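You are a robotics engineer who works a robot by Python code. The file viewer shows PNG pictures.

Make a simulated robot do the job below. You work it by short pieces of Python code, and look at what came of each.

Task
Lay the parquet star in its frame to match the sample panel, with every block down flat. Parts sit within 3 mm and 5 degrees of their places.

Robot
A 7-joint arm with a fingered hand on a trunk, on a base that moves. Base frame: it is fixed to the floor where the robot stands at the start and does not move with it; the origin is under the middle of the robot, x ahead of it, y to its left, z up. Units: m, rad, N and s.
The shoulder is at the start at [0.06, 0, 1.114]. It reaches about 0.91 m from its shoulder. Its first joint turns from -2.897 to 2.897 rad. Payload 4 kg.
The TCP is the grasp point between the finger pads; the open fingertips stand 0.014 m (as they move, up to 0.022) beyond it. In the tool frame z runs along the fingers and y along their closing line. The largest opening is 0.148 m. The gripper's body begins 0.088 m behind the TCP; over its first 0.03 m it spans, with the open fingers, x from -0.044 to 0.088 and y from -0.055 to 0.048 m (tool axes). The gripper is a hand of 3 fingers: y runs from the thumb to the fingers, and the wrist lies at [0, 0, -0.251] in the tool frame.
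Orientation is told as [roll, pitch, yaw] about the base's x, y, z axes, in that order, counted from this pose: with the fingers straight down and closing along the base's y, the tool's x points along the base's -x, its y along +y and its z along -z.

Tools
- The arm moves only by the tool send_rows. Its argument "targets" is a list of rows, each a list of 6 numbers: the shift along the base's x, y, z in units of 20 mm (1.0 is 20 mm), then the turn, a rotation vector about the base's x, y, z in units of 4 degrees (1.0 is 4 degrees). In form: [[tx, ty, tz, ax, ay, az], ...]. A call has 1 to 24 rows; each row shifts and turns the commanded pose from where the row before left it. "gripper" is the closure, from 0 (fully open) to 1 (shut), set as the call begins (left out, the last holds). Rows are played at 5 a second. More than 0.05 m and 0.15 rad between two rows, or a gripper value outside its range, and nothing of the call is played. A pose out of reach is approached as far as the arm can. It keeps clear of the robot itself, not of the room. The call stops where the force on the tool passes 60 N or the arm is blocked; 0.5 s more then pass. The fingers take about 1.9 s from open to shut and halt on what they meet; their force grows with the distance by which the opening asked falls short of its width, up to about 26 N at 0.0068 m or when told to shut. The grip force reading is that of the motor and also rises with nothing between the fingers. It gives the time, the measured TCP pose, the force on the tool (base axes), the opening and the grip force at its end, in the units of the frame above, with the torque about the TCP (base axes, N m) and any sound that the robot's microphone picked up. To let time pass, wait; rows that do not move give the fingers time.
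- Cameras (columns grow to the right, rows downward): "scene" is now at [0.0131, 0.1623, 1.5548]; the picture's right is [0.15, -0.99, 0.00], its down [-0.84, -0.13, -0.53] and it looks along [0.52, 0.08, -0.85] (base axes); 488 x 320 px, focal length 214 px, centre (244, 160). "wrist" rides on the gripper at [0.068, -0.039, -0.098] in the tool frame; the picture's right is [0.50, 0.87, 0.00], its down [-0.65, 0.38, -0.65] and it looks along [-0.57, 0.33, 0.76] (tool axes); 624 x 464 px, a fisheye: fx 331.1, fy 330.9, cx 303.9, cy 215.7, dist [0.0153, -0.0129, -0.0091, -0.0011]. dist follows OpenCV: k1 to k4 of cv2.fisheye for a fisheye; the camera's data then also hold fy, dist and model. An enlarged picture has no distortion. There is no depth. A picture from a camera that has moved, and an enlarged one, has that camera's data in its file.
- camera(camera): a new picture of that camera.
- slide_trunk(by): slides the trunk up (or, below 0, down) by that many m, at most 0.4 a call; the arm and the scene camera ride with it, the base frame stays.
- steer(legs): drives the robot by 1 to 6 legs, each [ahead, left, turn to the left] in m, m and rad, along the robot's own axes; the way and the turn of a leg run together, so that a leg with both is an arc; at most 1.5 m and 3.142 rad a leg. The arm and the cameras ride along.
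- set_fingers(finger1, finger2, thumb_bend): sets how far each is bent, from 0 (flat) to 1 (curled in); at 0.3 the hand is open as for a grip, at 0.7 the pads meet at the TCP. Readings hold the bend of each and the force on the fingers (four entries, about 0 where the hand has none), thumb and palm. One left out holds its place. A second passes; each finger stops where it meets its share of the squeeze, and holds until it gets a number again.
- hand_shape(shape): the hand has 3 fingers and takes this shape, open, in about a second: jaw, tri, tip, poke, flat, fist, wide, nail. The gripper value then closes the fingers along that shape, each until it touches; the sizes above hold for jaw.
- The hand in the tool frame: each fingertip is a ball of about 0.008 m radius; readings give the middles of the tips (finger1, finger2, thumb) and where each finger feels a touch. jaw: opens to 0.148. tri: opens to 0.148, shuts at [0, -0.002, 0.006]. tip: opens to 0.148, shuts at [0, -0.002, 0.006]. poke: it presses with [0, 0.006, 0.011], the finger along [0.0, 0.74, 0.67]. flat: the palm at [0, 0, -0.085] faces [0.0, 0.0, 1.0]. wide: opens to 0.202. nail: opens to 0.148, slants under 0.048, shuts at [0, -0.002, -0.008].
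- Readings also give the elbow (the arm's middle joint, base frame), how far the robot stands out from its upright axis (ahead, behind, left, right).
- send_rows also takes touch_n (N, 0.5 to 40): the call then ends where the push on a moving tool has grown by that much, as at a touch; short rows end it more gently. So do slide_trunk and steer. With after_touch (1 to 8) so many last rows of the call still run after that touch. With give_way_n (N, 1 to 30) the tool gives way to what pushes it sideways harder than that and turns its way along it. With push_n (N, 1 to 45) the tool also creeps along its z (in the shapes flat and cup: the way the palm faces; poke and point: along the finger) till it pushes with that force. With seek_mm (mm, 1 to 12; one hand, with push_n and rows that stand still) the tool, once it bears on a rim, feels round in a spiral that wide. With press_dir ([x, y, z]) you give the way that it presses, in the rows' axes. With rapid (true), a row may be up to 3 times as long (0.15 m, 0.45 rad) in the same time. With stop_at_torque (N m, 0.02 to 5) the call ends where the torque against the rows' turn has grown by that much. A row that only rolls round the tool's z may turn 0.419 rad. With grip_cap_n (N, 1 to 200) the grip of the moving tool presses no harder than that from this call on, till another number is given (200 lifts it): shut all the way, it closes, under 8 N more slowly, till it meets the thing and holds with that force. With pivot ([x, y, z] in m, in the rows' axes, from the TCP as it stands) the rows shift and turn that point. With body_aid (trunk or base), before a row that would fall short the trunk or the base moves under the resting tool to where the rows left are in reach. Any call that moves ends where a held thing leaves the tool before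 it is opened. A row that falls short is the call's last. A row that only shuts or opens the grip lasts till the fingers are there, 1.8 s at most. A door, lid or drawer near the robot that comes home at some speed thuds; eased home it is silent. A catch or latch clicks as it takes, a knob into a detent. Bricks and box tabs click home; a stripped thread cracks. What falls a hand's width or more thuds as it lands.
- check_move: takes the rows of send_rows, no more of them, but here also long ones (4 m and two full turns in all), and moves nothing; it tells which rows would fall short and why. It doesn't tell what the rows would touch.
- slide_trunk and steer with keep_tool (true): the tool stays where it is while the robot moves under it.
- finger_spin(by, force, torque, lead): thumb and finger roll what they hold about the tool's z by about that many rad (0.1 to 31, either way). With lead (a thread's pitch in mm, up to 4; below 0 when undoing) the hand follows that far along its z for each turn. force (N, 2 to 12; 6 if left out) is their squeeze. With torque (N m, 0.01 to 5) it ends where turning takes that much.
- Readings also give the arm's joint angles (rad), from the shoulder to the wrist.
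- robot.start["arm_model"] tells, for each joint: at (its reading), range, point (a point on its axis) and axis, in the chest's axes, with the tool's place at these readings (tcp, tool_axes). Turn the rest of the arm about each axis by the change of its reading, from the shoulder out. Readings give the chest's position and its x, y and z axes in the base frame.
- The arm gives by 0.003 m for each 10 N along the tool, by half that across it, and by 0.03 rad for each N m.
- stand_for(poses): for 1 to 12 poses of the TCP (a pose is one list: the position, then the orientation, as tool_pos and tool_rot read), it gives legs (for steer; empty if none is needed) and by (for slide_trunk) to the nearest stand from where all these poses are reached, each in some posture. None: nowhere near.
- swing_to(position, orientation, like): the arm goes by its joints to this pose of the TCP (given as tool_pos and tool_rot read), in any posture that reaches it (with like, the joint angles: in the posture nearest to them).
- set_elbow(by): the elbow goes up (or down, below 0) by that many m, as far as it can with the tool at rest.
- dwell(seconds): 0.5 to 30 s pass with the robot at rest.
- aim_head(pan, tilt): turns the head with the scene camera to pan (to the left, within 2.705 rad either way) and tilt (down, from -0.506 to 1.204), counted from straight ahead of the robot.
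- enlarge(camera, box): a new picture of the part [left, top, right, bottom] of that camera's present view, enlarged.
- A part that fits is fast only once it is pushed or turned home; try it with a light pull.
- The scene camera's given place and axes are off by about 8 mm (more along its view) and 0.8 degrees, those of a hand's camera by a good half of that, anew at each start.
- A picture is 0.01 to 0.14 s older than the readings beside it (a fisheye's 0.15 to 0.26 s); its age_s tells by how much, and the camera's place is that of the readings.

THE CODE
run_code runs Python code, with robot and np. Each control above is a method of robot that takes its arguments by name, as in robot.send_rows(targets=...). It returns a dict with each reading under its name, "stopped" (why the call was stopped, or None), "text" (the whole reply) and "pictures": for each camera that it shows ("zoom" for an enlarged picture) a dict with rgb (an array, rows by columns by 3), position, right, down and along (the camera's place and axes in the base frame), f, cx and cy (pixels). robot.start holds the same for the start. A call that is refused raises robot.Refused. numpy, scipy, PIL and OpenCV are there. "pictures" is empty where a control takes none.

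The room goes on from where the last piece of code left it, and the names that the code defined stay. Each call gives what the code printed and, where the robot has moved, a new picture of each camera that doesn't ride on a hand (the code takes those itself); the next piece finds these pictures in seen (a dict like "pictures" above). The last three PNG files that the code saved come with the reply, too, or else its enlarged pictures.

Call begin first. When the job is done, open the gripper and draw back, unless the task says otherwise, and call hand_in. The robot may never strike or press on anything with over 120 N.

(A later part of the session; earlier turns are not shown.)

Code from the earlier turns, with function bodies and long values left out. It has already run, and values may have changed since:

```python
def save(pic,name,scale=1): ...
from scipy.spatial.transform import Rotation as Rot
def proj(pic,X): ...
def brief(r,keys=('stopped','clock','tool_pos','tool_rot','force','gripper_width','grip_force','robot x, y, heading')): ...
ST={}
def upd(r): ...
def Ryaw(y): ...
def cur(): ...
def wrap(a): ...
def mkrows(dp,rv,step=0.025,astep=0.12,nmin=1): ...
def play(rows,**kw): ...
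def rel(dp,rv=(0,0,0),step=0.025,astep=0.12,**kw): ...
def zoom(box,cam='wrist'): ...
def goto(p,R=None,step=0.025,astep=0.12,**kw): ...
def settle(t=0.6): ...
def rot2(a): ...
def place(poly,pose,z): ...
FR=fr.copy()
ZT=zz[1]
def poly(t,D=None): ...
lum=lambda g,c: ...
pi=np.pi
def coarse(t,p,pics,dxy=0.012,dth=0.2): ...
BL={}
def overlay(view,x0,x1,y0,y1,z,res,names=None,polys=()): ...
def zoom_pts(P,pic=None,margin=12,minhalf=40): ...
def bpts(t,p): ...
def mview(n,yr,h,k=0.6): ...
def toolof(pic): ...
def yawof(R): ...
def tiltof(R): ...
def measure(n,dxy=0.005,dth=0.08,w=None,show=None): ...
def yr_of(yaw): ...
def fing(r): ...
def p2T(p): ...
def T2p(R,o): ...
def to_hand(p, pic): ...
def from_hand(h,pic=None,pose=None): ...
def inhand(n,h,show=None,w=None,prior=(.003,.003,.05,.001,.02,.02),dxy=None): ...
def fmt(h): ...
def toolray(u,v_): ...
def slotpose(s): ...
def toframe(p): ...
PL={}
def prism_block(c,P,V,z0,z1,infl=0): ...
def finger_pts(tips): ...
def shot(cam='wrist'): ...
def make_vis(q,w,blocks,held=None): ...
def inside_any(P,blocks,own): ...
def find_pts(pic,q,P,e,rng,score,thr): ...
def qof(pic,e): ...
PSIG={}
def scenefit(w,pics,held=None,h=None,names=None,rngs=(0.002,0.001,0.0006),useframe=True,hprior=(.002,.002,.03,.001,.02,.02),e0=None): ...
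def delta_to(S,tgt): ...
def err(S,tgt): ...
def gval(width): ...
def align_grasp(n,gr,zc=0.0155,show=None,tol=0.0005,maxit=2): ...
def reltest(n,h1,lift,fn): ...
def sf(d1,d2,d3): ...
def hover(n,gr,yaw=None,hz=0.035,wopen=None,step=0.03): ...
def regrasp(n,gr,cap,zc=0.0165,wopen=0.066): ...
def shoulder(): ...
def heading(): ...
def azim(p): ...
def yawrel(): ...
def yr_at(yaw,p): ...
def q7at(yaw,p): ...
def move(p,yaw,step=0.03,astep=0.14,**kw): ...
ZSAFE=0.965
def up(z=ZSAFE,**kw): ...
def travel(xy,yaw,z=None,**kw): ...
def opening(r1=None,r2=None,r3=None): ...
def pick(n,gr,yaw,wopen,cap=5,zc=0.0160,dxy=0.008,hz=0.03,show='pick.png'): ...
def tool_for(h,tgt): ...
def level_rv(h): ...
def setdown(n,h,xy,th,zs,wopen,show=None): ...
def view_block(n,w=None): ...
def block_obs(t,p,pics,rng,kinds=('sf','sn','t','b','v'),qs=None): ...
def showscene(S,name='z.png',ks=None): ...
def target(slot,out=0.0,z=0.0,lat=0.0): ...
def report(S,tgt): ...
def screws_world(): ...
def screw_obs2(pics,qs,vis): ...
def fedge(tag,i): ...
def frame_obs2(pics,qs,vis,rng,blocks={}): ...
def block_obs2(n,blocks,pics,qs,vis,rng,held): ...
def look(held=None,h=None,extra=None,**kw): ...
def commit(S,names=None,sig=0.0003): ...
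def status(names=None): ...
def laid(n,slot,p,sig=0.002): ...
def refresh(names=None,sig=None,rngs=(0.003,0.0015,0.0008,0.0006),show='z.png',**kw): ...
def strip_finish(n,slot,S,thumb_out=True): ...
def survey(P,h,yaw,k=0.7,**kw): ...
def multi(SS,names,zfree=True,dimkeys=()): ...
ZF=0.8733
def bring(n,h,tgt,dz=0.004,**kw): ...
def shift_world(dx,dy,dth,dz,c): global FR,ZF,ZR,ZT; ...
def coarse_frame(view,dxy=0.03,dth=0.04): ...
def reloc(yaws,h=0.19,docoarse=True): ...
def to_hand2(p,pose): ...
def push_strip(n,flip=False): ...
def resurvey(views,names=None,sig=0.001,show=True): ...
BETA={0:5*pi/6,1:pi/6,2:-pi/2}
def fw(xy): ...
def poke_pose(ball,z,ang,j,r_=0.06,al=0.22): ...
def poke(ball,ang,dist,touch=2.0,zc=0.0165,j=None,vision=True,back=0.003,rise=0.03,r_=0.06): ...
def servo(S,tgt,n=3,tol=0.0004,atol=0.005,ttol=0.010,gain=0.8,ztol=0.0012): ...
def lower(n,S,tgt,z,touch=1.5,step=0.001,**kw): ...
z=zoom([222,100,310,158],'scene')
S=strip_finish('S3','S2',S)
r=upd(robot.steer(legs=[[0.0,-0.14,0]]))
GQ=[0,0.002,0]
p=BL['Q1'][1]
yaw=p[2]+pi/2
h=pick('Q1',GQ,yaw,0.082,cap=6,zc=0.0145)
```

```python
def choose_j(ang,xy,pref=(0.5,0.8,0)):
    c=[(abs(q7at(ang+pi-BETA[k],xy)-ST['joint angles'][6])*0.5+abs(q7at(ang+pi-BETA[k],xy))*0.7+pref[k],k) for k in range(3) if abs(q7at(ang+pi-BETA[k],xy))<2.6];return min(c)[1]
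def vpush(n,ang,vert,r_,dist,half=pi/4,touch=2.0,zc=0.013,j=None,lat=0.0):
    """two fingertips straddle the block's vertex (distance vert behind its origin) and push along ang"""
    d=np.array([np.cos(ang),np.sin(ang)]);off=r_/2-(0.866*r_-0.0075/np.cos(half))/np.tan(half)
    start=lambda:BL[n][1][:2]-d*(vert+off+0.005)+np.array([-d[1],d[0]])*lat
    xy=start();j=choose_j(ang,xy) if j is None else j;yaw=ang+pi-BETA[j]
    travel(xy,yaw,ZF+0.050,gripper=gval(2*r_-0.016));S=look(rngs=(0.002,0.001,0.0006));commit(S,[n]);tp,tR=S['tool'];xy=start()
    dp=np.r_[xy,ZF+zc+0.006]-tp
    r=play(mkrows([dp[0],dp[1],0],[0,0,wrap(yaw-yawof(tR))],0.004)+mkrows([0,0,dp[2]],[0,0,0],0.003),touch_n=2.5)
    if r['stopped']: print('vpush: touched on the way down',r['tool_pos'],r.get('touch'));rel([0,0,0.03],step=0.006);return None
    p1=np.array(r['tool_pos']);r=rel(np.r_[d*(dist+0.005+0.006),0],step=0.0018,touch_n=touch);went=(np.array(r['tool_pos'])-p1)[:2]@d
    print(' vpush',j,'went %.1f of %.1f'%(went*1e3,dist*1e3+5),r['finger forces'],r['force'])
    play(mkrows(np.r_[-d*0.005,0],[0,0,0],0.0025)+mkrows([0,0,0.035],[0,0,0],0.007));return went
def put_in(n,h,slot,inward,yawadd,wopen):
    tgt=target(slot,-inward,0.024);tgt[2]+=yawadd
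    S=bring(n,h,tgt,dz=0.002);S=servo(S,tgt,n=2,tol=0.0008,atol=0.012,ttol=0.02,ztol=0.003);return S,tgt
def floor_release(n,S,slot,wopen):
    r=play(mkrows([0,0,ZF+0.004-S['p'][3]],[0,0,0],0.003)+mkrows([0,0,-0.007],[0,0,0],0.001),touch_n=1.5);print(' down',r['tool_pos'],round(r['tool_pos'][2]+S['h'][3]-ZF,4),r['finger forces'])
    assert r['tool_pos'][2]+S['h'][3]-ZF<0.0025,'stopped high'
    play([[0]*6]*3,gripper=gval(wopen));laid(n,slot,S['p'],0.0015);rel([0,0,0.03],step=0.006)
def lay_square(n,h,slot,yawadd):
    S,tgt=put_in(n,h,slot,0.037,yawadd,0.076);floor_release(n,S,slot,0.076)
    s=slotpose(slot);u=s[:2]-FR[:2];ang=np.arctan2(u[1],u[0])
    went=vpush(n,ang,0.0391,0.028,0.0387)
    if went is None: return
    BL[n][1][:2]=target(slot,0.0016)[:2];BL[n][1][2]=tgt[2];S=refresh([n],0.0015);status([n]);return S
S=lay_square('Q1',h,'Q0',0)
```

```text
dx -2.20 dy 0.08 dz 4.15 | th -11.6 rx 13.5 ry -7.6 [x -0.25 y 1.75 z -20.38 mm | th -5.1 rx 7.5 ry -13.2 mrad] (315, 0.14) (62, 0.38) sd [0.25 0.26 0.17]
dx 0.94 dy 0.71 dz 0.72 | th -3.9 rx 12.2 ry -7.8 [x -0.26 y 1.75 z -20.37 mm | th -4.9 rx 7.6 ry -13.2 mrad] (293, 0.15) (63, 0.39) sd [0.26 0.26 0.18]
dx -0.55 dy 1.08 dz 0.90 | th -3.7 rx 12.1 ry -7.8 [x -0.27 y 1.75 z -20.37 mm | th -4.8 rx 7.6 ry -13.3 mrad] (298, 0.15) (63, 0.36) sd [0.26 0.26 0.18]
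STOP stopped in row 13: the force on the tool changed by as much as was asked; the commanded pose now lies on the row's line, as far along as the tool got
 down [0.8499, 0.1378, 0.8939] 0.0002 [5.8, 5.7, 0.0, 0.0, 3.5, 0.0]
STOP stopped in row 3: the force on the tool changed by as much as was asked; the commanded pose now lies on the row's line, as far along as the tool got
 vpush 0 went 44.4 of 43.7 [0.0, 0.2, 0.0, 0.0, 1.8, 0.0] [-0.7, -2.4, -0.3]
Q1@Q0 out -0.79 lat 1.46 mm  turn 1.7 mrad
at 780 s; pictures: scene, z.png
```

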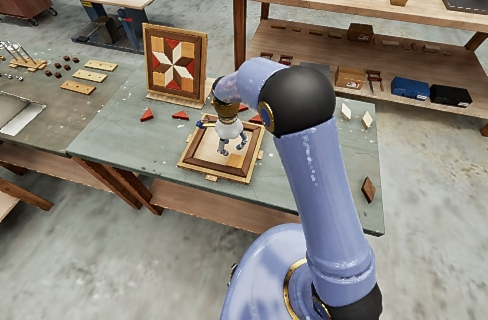

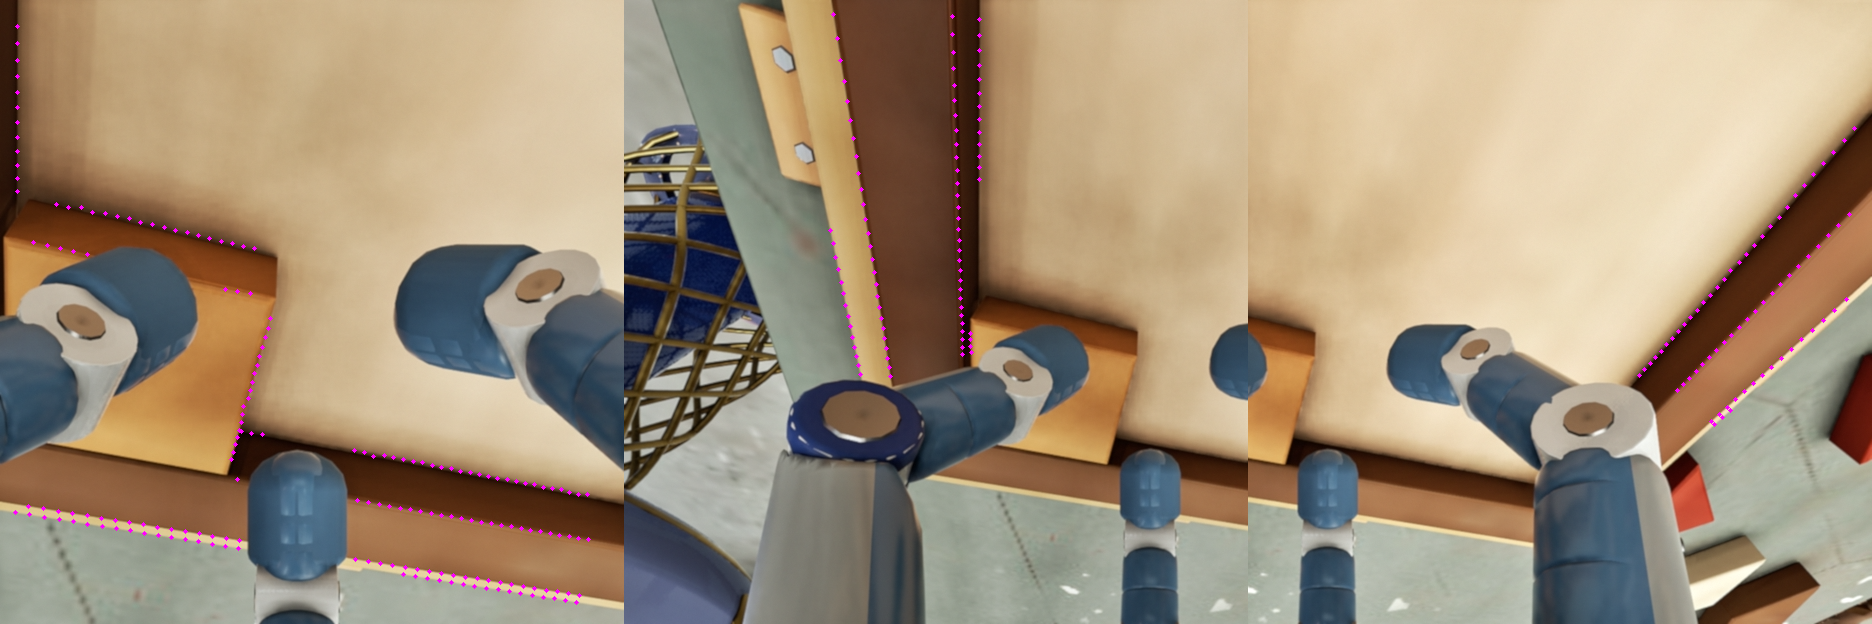

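```python
def side_poke(n,i,t=0.5,dist=None,touch=2.5,zc=0.014,start=0.004,**kw):
    """push block n along the inward normal of its side i, at fraction t of that side"""
    V=place(poly(BL[n][0]),BL[n][1],0)[:,:2];A,B_=V[i],V[(i+1)%len(V)];e=(B_-A)/np.linalg.norm(B_-A);nin=np.array([-e[1],e[0]])
    return poke(A+t*(B_-A)-nin*(0.008+start),np.arctan2(nin[1],nin[0]),start+dist,touch,zc,**kw)
def side_facing(n,ang):
    V=place(poly(BL[n][0]),BL[n][1],0)[:,:2];E_=np.roll(V,-1,0)-V;N=np.c_[-E_[:,1],E_[:,0]]/np.linalg.norm(E_,axis=1)[:,None]
    return int(np.argmax(N@[np.cos(ang),np.sin(ang)]))
def seat_square(n,tol=0.0005):
    for rep in range(2):
        l=toframe(BL[n][1]);did=False
        for ax in (0,1):
            gap=0.0964-0.02763-abs(l[ax])
            if gap>tol:
                ang=FR[2]+np.arctan2(*( (0,np.sign(l[0])) if ax==0 else (np.sign(l[1]),0) ));print(' gap',ax,round(gap*1e3,2))
                side_poke(n,side_facing(n,ang),0.5,gap+0.004);BL[n][1][:2]+=np.array([np.cos(ang),np.sin(ang)])*gap;did=True
        if not did: break
        s=slotpose(PL[n]);u=s[:2]-FR[:2];ang=np.arctan2(u[1],u[0]);yaw=ang-pi/6
        if abs(q7at(yaw,s))>2.7: yaw+=0.7*np.sign(q7at(yaw,s))
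        PSIG[n]=0.001;S=survey(s[:2],0.13,yaw,0.6);commit(S,[n]);status([n]);showscene(S)
seat_square('Q1')
```

```text
gap 0 2.76
 poke finger 1 went 13.0 mm [0.0, 2.0, 0.0, 0.0, 0.1, 0.0] [-1.8, -0.2, -0.1]
 gap 1 0.7
 poke finger 0 went 9.1 mm [1.7, 0.0, 0.0, 0.0, 0.0, 0.0] [-0.6, -1.6, -0.3]
Q1@Q0 out -1.16 lat 0.48 mm  turn 0.9 mrad
 gap 0 2.33
 poke finger 1 went 9.9 mm [0.0, 1.2, 0.0, 0.0, 0.0, 0.0] [-1.5, -0.1, 0.7]
 gap 1 1.65
 poke finger 0 went 9.7 mm [1.4, 0.0, 0.0, 0.0, 0.0, 0.1] [0.3, -1.3, -0.4]
Q1@Q0 out -0.84 lat -1.66 mm  turn -3.2 mrad
at 844 s; pictures: scene, z.png
```

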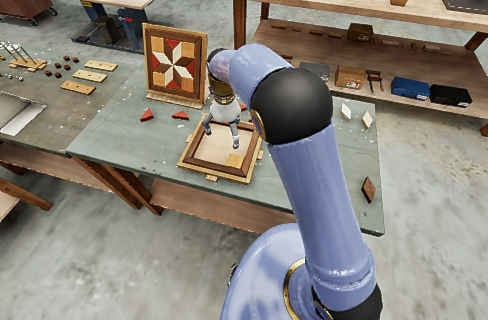

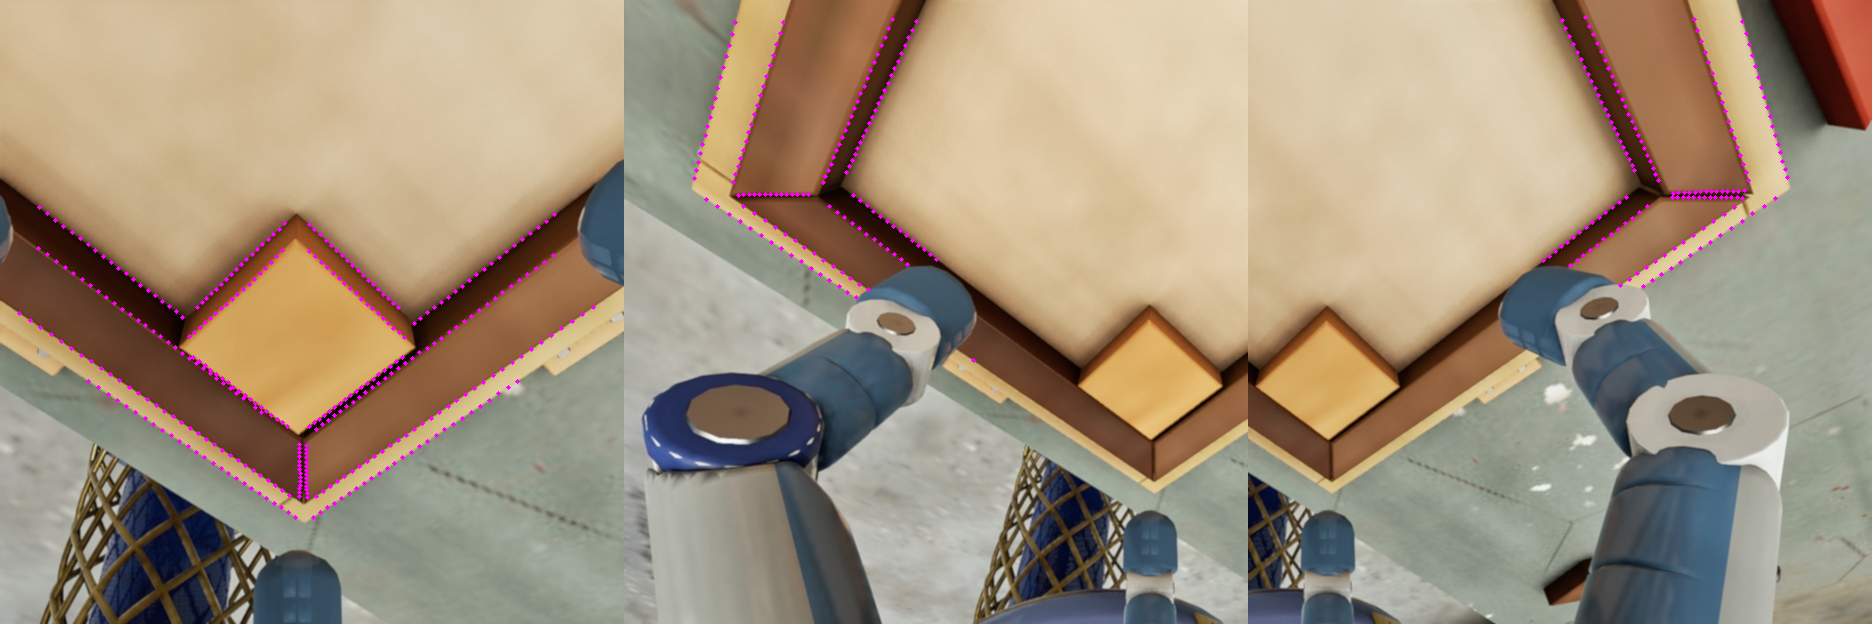

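```python
def poke(ball,ang,dist,touch=2.0,zc=0.0165,j=None,vision=True,back=0.008,rise=0.03,r_=0.06,dbg=False):
    ball=np.asarray(ball,float)
    if j is None: j=choose_j(ang,ball,(0.8,0.8,0))
    tp,R,yaw,tip=poke_pose(ball,ZF+0.036,ang,j,r_);d=np.array([np.cos(ang),np.sin(ang),0])
    p0,Rc=cur()
    if np.linalg.norm(Rot.from_matrix(R@Rc.T).as_rotvec())>0.1 or np.linalg.norm((tp-p0)[:2])>0.06:
        up();move([tp[0],tp[1],ZSAFE],yaw,gripper=gval(2*r_-0.016));goto([tp[0],tp[1],ZSAFE],R,astep=0.08)
    goto(tp,R,step=0.012)
    if vision: S=look(rngs=(0.002,0.001,0.0006));tp_,R_=S['tool']
    else: settle(0.5);tp_,R_=cur()
    b=tp_+R_@tip;dp=np.r_[ball,ZF+zc]-b
    r=play(mkrows([dp[0],dp[1],0],[0,0,0],0.004)+mkrows([0,0,dp[2]],[0,0,0],0.003),touch_n=2.5)
    if r['stopped']: print('poke: touched on the way down',r['tool_pos'],r.get('touch'));rel([0,0,rise],step=0.006);return None
    p1=np.array(r['tool_pos']);f1=np.array(r['fingertips'][j]);r=rel(d*dist,step=0.001,touch_n=touch)
    print(' poke finger',j,'went %.1f mm'%((np.array(r['tool_pos'])-p1)@d*1e3),r['finger forces'],r['force'],'tip gave',((np.array(r['fingertips'][j])-f1)*1e3).round(1))
    if dbg:
        print(f1,tip,r.get('touch'));settle(0.5);w=shot();save(w,'w.png',1.5);sc=shot('scene');uv,_=proj(sc,np.r_[ball,ZF]);save(zoom([uv[0]-40,uv[1]-30,uv[0]+40,uv[1]+22],'scene'),'z2.png',2)
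    play(mkrows(-d*back,[0,0,0],0.002)+mkrows([0,0,rise-0.01],[0,0,0],0.005));return r
n='Q1';ang=FR[2]+pi/2
side_poke(n,side_facing(n,ang),0.5,0.0029+0.004,dbg=True);BL[n][1][:2]+=[0,0.0025]
PSIG[n]=0.001;S=survey(slotpose('Q0')[:2],0.13,pi/4-pi/6,0.6);commit(S,[n]);status([n]);showscene(S)
```

```text
poke finger 0 went 10.2 mm [2.3, 0.0, 0.1, 0.1, 0.1, 0.1] [0.2, -3.1, -0.2] tip gave [1.2 1.  0. ]
[0.052  0.0299 0.0056] [0.05196152 0.03       0.006     ] [[0.0474, 0.0284, 0.007], None, None]
Q1@Q0 out 0.80 lat 0.13 mm  turn 1.1 mrad
at 862 s; pictures: scene, w.png, z2.png, z.png
```

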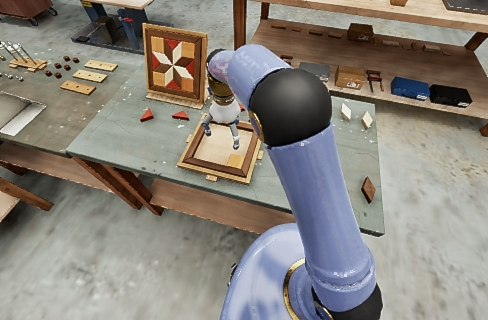

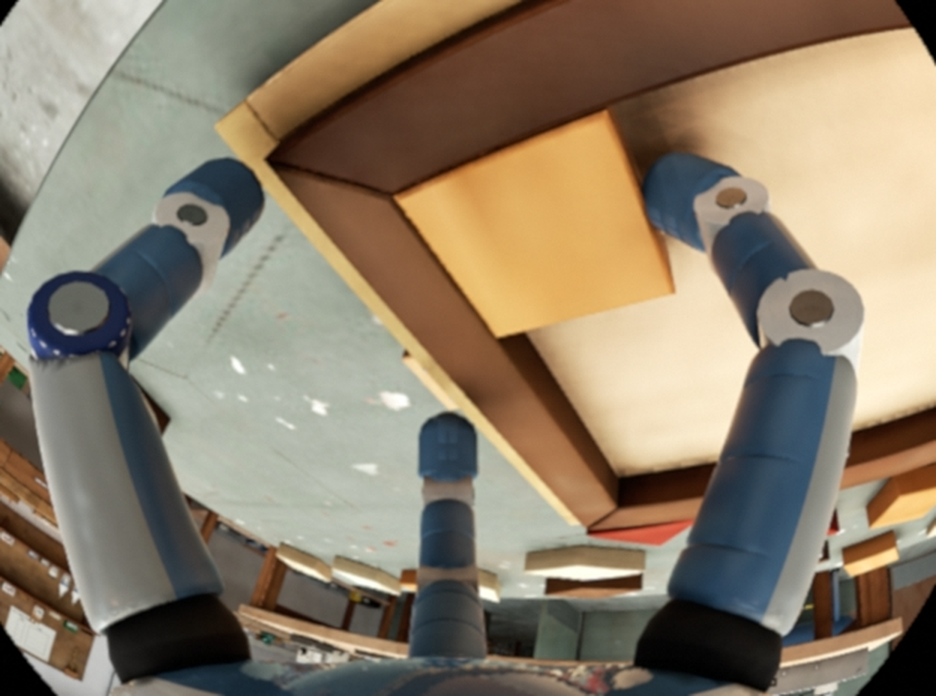

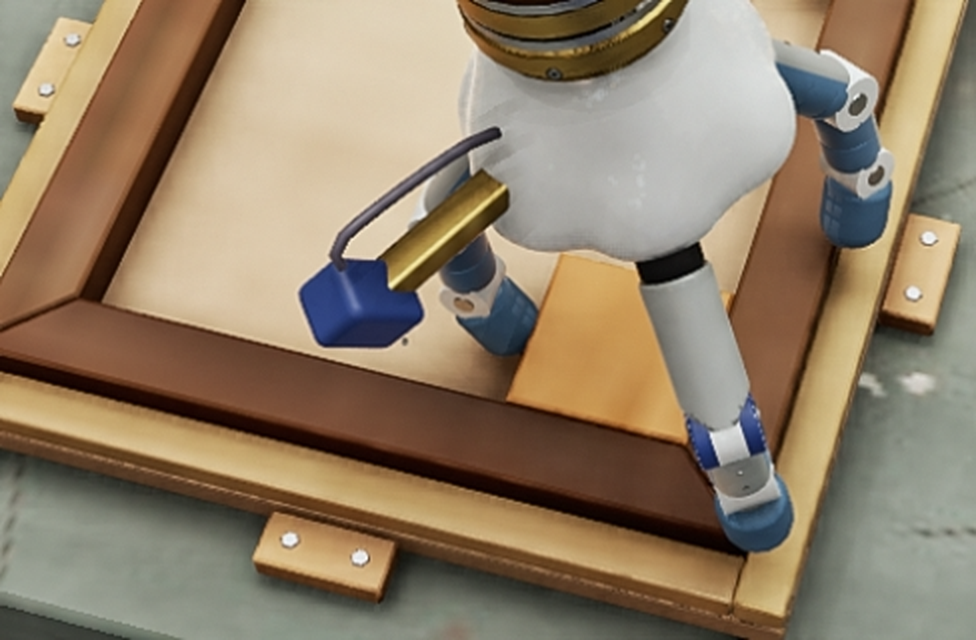

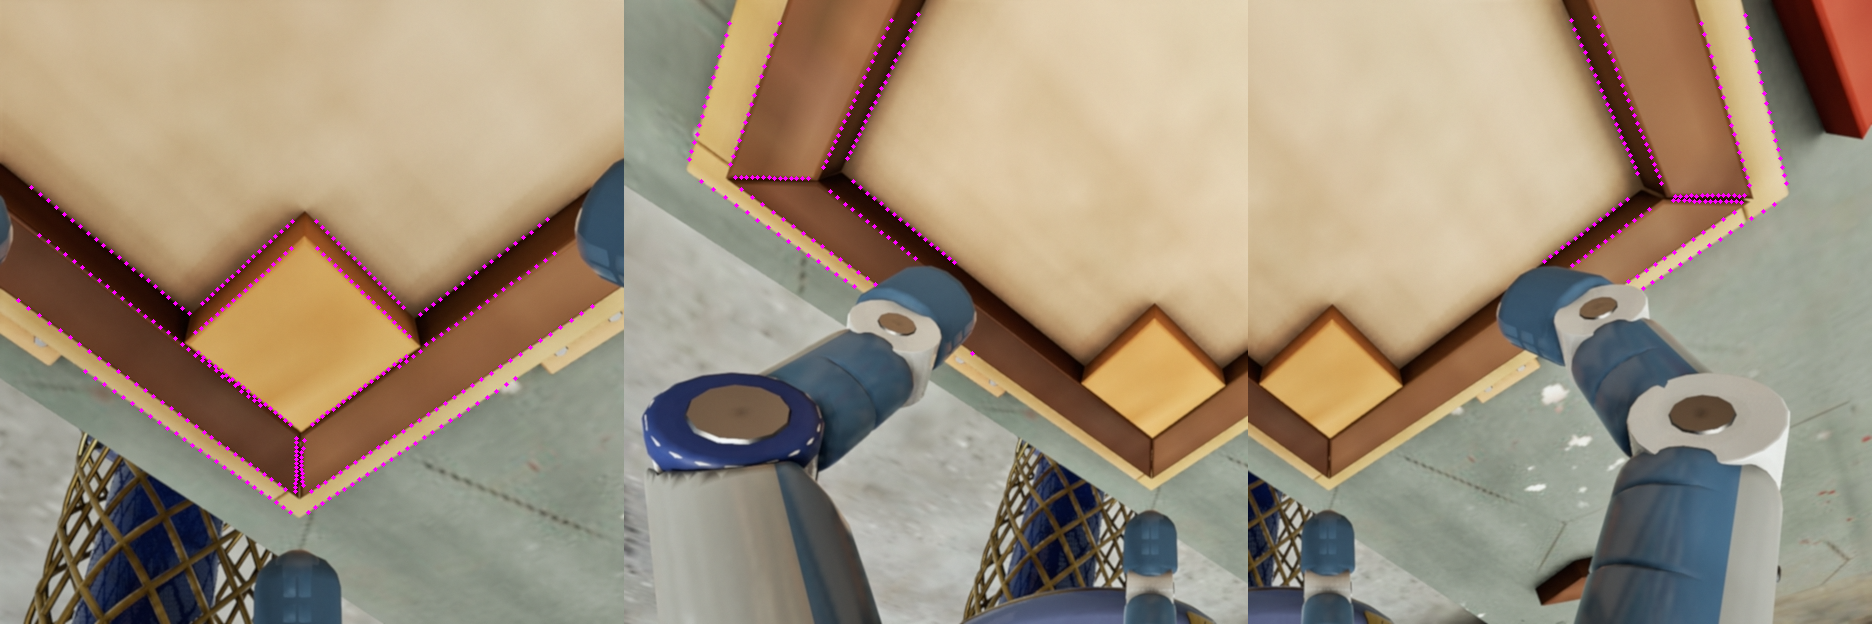

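```python
status()
move([0.82,0.11,0.935],pi/4-pi/6+0.3,gripper=gval(0.09))
def tpos():
    S=look(rngs=(0.0015,0.0006));tp,tR=S['tool'];return tp+tR@[0,0,0.022],Rot.from_matrix(tR@Ryaw(pi/4-pi/6+0.3).T).as_rotvec()
a,ra=tpos();rd=np.array(ST['tool_pos'])
for dp in ([0,0,0],[0,0,0],[1,0,0],[1,0,0],[-1,0,0],[-1,0,0],[0,1,0],[0,1,0],[0,-1,0],[0,-1,0],[0,0,-3],[0,0,-3],[0,0,-3],[0,0,3],[0,0,-3]):
    rel(np.array(dp)*1e-3,step=0.001);b,rb=tpos();r2_=np.array(ST['tool_pos']);print(dp,((b-a)*1e3).round(2),((rb-ra)*1e3).round(1),'read',((r2_-rd)*1e3).round(1),ST['joint angles'],ST['chest position']);a,ra,rd=b,rb,r2_
```

```text
S1@S1 out 0.55 lat -0.57 mm  turn 0.3 mrad
S4@S3 out -0.03 lat 0.18 mm  turn 3.0 mrad
S2@S0 out 0.52 lat -0.63 mm  turn 1.8 mrad
S3@S2 out 0.30 lat -0.42 mm  turn -0.4 mrad
Q1@Q0 out 0.80 lat 0.13 mm  turn 1.1 mrad
[0, 0, 0] [0.11 0.05 0.07] [ 0.1 -0.1 -0.5] read [0. 0. 0.] [-0.836, 0.744, -0.182, 1.443, 0.147, 0.969, 1.628] [1.2844, 0.4639, 1.1147]
[0, 0, 0] [0.01 0.   0.01] [ 0.   0.1 -0. ] read [0. 0. 0.] [-0.836, 0.744, -0.182, 1.443, 0.147, 0.969, 1.628] [1.2844, 0.4639, 1.1147]
[1, 0, 0] [0.88 0.03 0.78] [-0.2  0.3  0.5] read [ 0.5 -0.7  1.5] [-0.838, 0.74, -0.182, 1.447, 0.147, 0.967, 1.63] [1.2844, 0.4639, 1.1147]
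[1, 0, 0] [ 0.97  0.07 -0.34] [ 0.5  0.3 -0.2] read [ 1.8  1.9 -0.8] [-0.84, 0.738, -0.182, 1.45, 0.147, 0.965, 1.63] [1.2844, 0.4639, 1.1147]
[-1, 0, 0] [-1.06 -0.39 -0.36] [ 0.  -0.4  0.1] read [-2.5 -1.6 -0.8] [-0.838, 0.742, -0.182, 1.445, 0.147, 0.967, 1.63] [1.2844, 0.4639, 1.1147]
[-1, 0, 0] [-0.91 -0.3  -0.32] [-0.1  0.5 -0.2] read [-1.3  0.1 -0.4] [-0.836, 0.745, -0.18, 1.44, 0.147, 0.969, 1.63] [1.2844, 0.4639, 1.1147]
[0, 1, 0] [0.21 1.21 0.27] [-0.7 -0.9  0.3] read [1.5 1.9 0.6] [-0.836, 0.742, -0.182, 1.447, 0.147, 0.967, 1.628] [1.2844, 0.4639, 1.1147]
[0, 1, 0] [-0.14  1.08 -0.48] [ 0.4  0.7 -0.2] read [-0.6 -0.5 -0.4] [-0.834, 0.742, -0.182, 1.449, 0.147, 0.965, 1.627] [1.2844, 0.4639, 1.1147]
[0, -1, 0] [-0.16 -0.34  0.41] [ 0. -0.  0.] read [-0.6 -0.4  0.8] [-0.834, 0.742, -0.182, 1.445, 0.147, 0.967, 1.627] [1.2844, 0.4639, 1.1147]
[0, -1, 0] [ 0.32 -1.41 -0.28] [0.9 0.8 0.3] read [ 0.4 -0.9 -1. ] [-0.836, 0.745, -0.182, 1.443, 0.147, 0.967, 1.628] [1.2844, 0.4639, 1.1147]
[0, 0, -3] [-0.26 -0.29 -2.75] [-0.4 -1.1 -0. ] read [ 0.8 -0.8 -2.2] [-0.836, 0.749, -0.18, 1.443, 0.147, 0.963, 1.628] [1.2844, 0.4639, 1.1147]
[0, 0, -3] [ 0.25  1.55 -3.34] [-0.2 -0.4  0.1] read [-1.   1.1 -2.9] [-0.834, 0.754, -0.18, 1.445, 0.148, 0.956, 1.627] [1.2844, 0.4639, 1.1147]
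[0, 0, -3] [-1.31 -0.65 -2.59] [-0.4  0.8 -0.8] read [ 0.  -0.7 -3.3] [-0.833, 0.759, -0.178, 1.445, 0.148, 0.949, 1.625] [1.2844, 0.4639, 1.1147]
[0, 0, 3] [ 0.64 -0.74  3.16] [ 0.8 -0.6  0.1] read [ 0.7 -0.6  3.7] [-0.836, 0.754, -0.18, 1.445, 0.148, 0.956, 1.627] [1.2844, 0.4639, 1.1147]
[0, 0, -3] [-0.59  0.51 -2.99] [-0.7 -0.5  0.1] read [-2.7  1.8 -3.4] [-0.834, 0.759, -0.178, 1.445, 0.148, 0.951, 1.625] [1.2844, 0.4639, 1.1147]
at 881 s; pictures: scene, 1523_zoom.png, 1524_zoom.png, 1525_zoom.png
```

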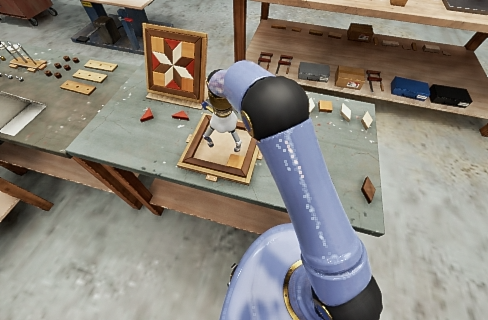

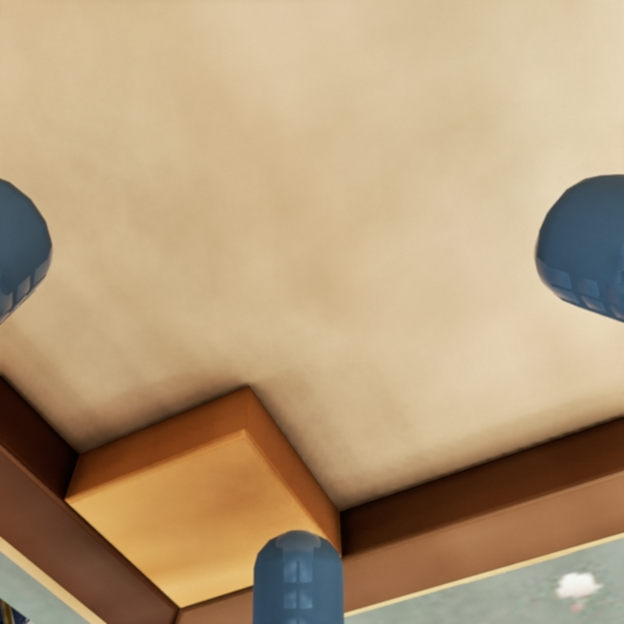

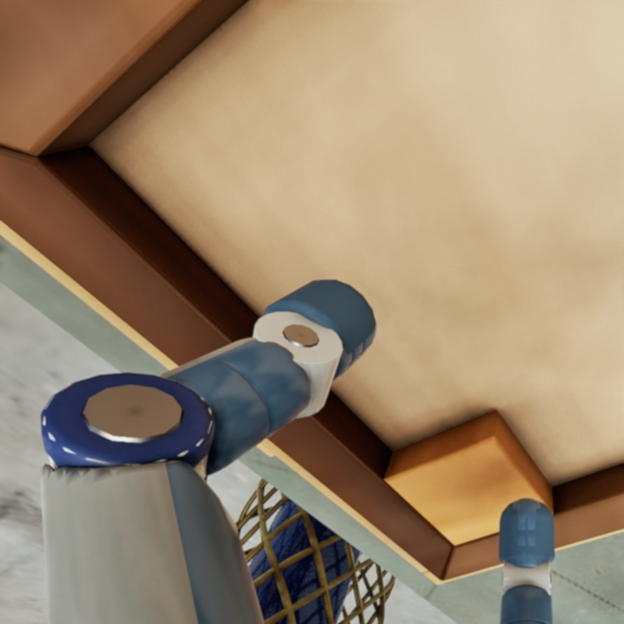

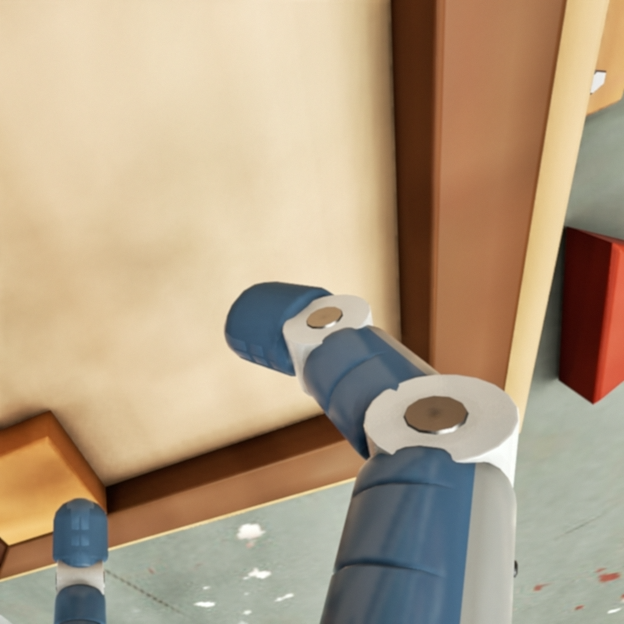

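```python
a,ra=tpos()
for dz in (-0.004,-0.006,0.010,-0.011,0.011):
    c0=ST['clock'];r=upd(robot.slide_trunk(by=dz,touch_n=2));c1=r['clock'];b,rb=tpos();print(dz,r['stopped'],round(c1-c0,1),((b-a)*1e3).round(2),((rb-ra)*1e3).round(1),ST['joint angles'],ST['chest position']);a,ra=b,rb
rel([0,0,0]);b,rb=tpos();print(((b-a)*1e3).round(2),ST['joint angles'])
```

```text
-0.004 None 0.9 [ 0.26 -0.03 -3.75] [0.4 1.7 1. ] [-0.84, 0.761, -0.188, 1.445, 0.157, 0.951, 1.62] [1.2858, 0.4654, 1.1113]
-0.006 None 1.2 [-0.21 -0.58 -6.11] [-0.1 -0.3 -0.5] [-0.84, 0.759, -0.188, 1.443, 0.157, 0.953, 1.621] [1.2847, 0.4648, 1.1054]
0.01 None 1.2 [-0.04  0.52  9.9 ] [-0.1 -1.   0.1] [-0.836, 0.757, -0.182, 1.445, 0.15, 0.955, 1.623] [1.285, 0.4646, 1.1139]
-0.011 None 1.3 [ -0.04  -0.51 -10.71] [0.3 1.6 0.2] [-0.838, 0.763, -0.187, 1.443, 0.155, 0.949, 1.621] [1.2855, 0.4644, 1.1057]
0.011 None 1.3 [ 0.15  0.4  11.13] [-0.2 -1.4 -0.2] [-0.838, 0.757, -0.187, 1.445, 0.155, 0.953, 1.621] [1.2852, 0.4636, 1.1142]
[ 0.03 -0.01  0.03] [-0.838, 0.757, -0.187, 1.445, 0.155, 0.953, 1.621]
at 890 s; pictures: scene, 1565_zoom.png, 1566_zoom.png, 1567_zoom.png
```

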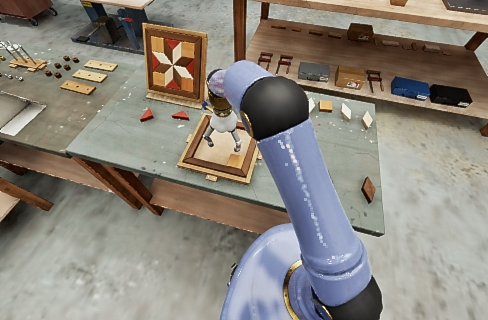

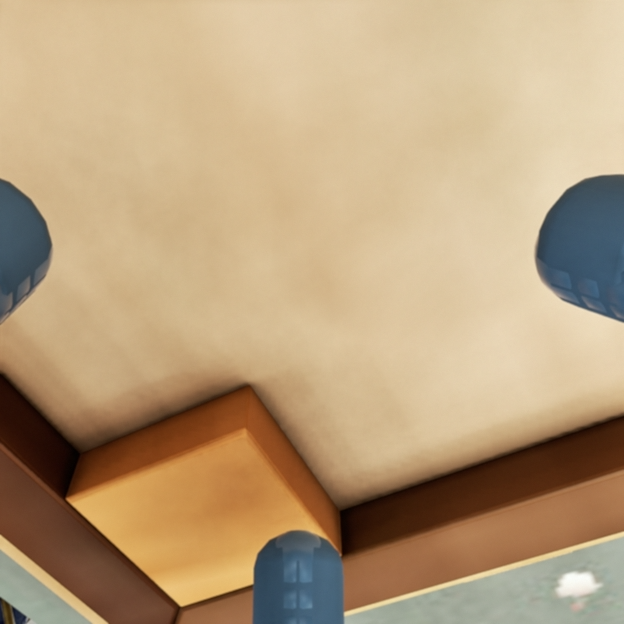

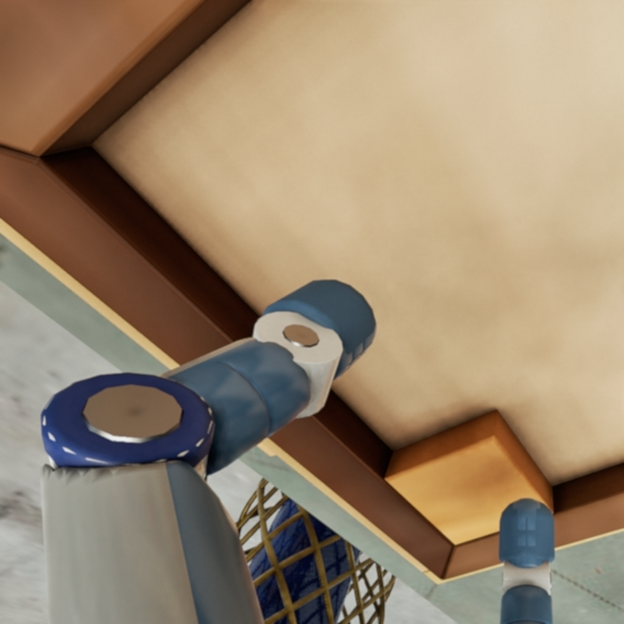

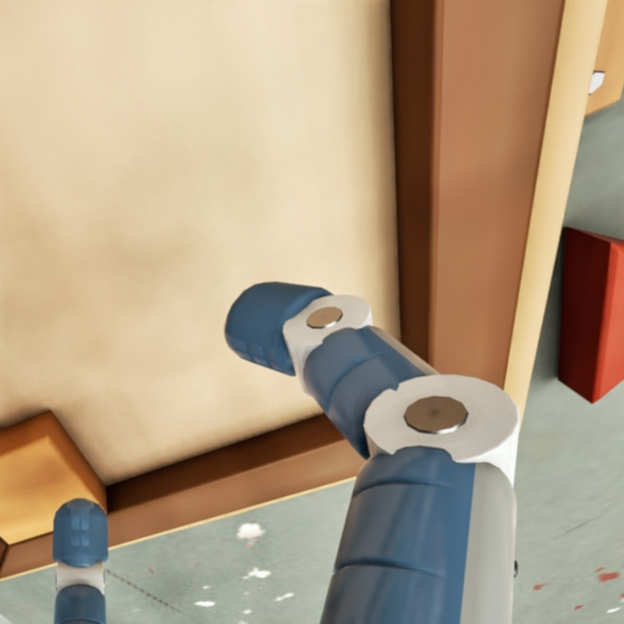

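```python
def drive(x,y,hd=None):
    x0,y0,h0=ST['robot x, y, heading'];h0=heading();d=rot2(-h0)@[x-x0,y-y0];legs=[]
    n=int(np.ceil(np.linalg.norm(d)/1.4))
    if np.linalg.norm(d)>0.004: legs+=[[float(d[0]/n),float(d[1]/n),0.0]]*n
    if hd is not None and abs(wrap(hd-h0))>0.01: legs.append([0,0,float(wrap(hd-h0))])
    if legs:
        r=upd(robot.steer(legs=legs));print('base',r['robot x, y, heading'],r['stopped'],r['stands out'])
        assert not r['stopped']
def tuck():
    up(1.0);h=heading();c=np.array(ST['chest position'][:2]);xy=c+rot2(h)@[0.36,-0.03]
    move([*xy,1.17],h-1.0,gripper=gval(0.066))
tuck();print(ST['joint angles'],ST['stands out'])
drive(1.52,0.47);drive(1.55,1.22)
upd(robot.steer(legs=[[0,0,1.57],[0,0,1.57]]));drive(1.55,1.22,0.0)
upd(robot.aim_head(pan=2.6,tilt=0.8));print(ST['robot x, y, heading'])
```

```text
[-0.347, -0.187, -0.38, 1.946, -0.065, 1.372, -0.588] [0.433, 0.349, 0.341, 0.308]
base [1.5221, 0.4705, 3.136] None [0.431, 0.326, 0.341, 0.303]
base [1.5489, 1.2162, 3.133] None [0.432, 0.33, 0.341, 0.274]
[1.5515, 1.2169, -0.004]
at 913 s; pictures: scene
```

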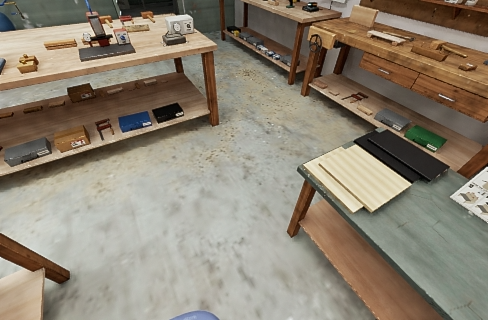

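```python
drive(0.7,1.23,0.0);drive(-0.04,1.23,0.0);drive(-0.04,0.42,0.0);drive(0.06,0.42,0.0)
upd(robot.aim_head(pan=0.0,tilt=1.1))
sc=shot('scene');print(sc['position'])
z=zoom([130,120,420,310],'scene');save(z,'z.png',2)
```

```text
base [0.6997, 1.2284, -0.01] None [0.432, 0.342, 0.308, 0.298]
base [-0.0419, 1.2304, -0.009] None [0.432, 0.341, 0.308, 0.299]
base [-0.0305, 0.4077, 0.021] None [0.432, 0.34, 0.301, 0.32]
base [0.0551, 0.4167, -0.002] None [0.431, 0.348, 0.296, 0.322]
[0.0642 0.5694 1.5494]
at 931 s; pictures: scene, z.png
```

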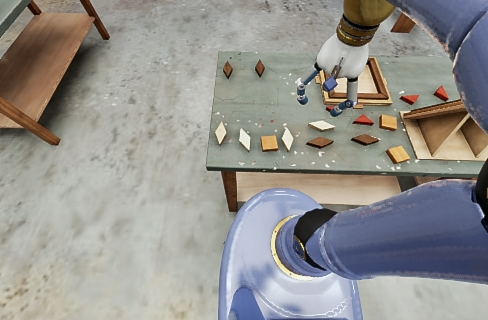

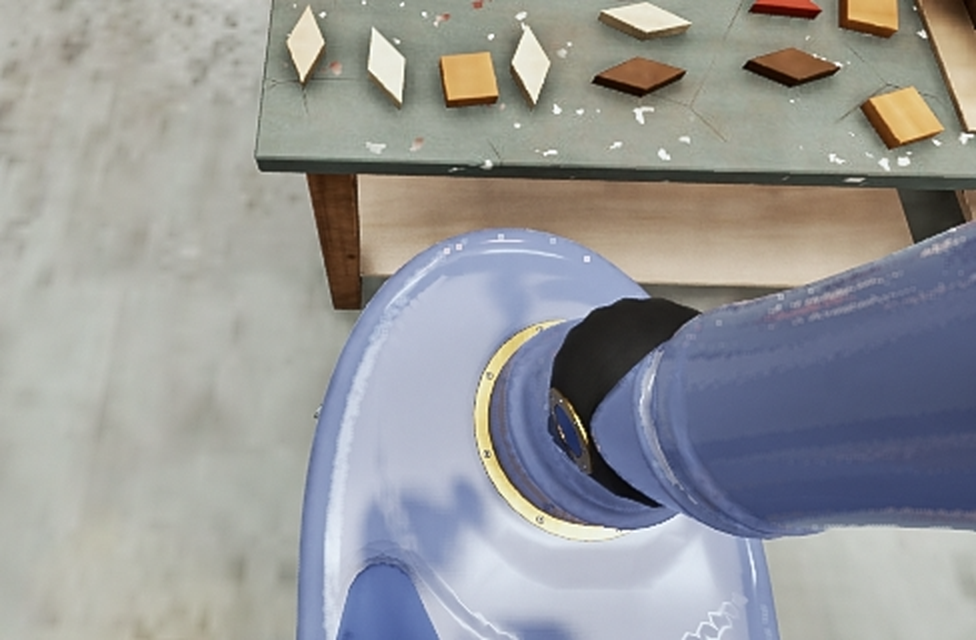

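```python
drive(0.10,0.38,0.0)
def pdist(P,V):
    best=1e9;ins=True
    for i in range(len(V)):
        A,B_=V[i],V[(i+1)%len(V)];e=B_-A;t=np.clip((P-A)@e/(e@e),0,1);best=min(best,np.linalg.norm(P-A-t*e));ins&=(e[0]*(P-A)[1]-e[1]*(P-A)[0])>0
    return -best if ins else best
def clearance(n,xy,yaw,wopen):
    r_=wopen/2+0.008;m=(9,None)
    for j in range(3):
        for rr in (r_,r_+0.004):
            P=xy+rr*np.array([np.cos(yaw+BETA[j]),np.sin(yaw+BETA[j])])
            for k,(t,p) in BL.items():
                if k!=n: m=min(m,(pdist(P,place(poly(t),p,0)[:,:2])-0.0105,k))
    return m
def ferry(n,xy,th,gr,wopen,cap=5):
    t,p=BL[n];per={'R':pi,'Q':pi/2}.get(t,2*pi);gr=np.array(gr,float);opts=[]
    for a in np.arange(0,2*pi-0.01,per):
        y1=p[2]+a;x1=p[:2]-rot2(y1)@gr[:2];c1=clearance(n,x1,y1,wopen)
        for b in np.arange(0,2*pi-0.01,per):
            y2=th+b;c2=clearance(n,np.array(xy)-rot2(y2)@gr[:2],y2,wopen);qa,qb=q7at(y1,x1),q7at(y2,xy)
            if max(abs(qa),abs(qb))<2.6: opts.append((min(c1[0],c2[0],0.012)*1000-0.3*abs(qa-qb)-0.3*abs(qa-ST['joint angles'][6]),y1,y2,c1,c2))
    sc,y1,y2,c1,c2=max(opts);print(n,'clear',round(c1[0]*1e3,1),c1[1],round(c2[0]*1e3,1),c2[1]);assert min(c1[0],c2[0])>0.003
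    h=pick(n,gr,y1,wopen,cap=cap,zc=0.014);assert ST['grip_force']>2
    setdown(n,h,xy,y2+np.round(h[2]/per)*per,ZT,wopen,'z.png')
GRh=[0,-0.002,0]
ferry('W2',(0.735,0.445),pi/2,GRh,0.060)
ferry('W1',(0.735,0.33),pi/2,GRh,0.062)
```

```text
base [0.1032, 0.3787, 0.0] None [0.432, 0.326, 0.329, 0.296]
W2 clear 6.1 Q2 53.2 D1
W2 seen [ 0.4905  0.4076 -0.0025  0.8626] (102, 0.18, 0.99)
 pre [x 0.22 y -3.11 z -20.20 mm | th -2.6 rx -4.8 ry 2.5 mrad] (99, 0.29, 1.0)
 pre [x -0.74 y -2.10 z -20.13 mm | th -3.4 rx -4.1 ry 0.7 mrad] (97, 0.3, 1.0)
 held [x -1.02 y -2.42 z -20.54 mm | th -14.6 rx 27.1 ry -6.3 mrad] (81, 0.3, 0.99) [3.8, 3.3, 0.0, 0.0, 6.5, 0.1] 0.0422
STOP stopped in row 7: the force on the tool changed by as much as was asked; the commanded pose now lies on the row's line, as far along as the tool got
 down [0.7371, 0.4449, 0.8814] -0.0002 [4.1, 3.2, 0.0, 0.0, 6.7, 0.0]
 set [ 0.7327  0.4465 -1.5818  0.8623] (102, 0.16, 0.99)
W1 clear 6.1 D3 28.3 W2
W1 seen [0.5536 0.2708 1.4143 0.8623] (101, 0.16, 0.98)
 pre [x -0.18 y 0.11 z -21.34 mm | th 2.2 rx 3.7 ry -1.4 mrad] (89, 0.35, 0.97)
 pre [x 0.24 y -1.36 z -20.25 mm | th 1.5 rx 5.4 ry -1.0 mrad] (97, 0.28, 0.97)
 held [x -1.36 y -3.64 z -20.64 mm | th 18.8 rx 45.3 ry -24.3 mrad] (81, 0.27, 1.0) [3.1, 4.0, 0.1, 0.0, 6.4, 0.1] 0.0415
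STOP stopped in row 7: the force on the tool changed by as much as was asked; the commanded pose now lies on the row's line, as far along as the tool got
 down [0.7391, 0.3267, 0.8827] 0.001 [3.3, 4.0, 0.1, 0.0, 6.3, 0.1]
 set [ 0.7333  0.3296 -1.5839  0.8621] (102, 0.16, 1.0)
at 984 s; pictures: scene, pick.png, z.png
```

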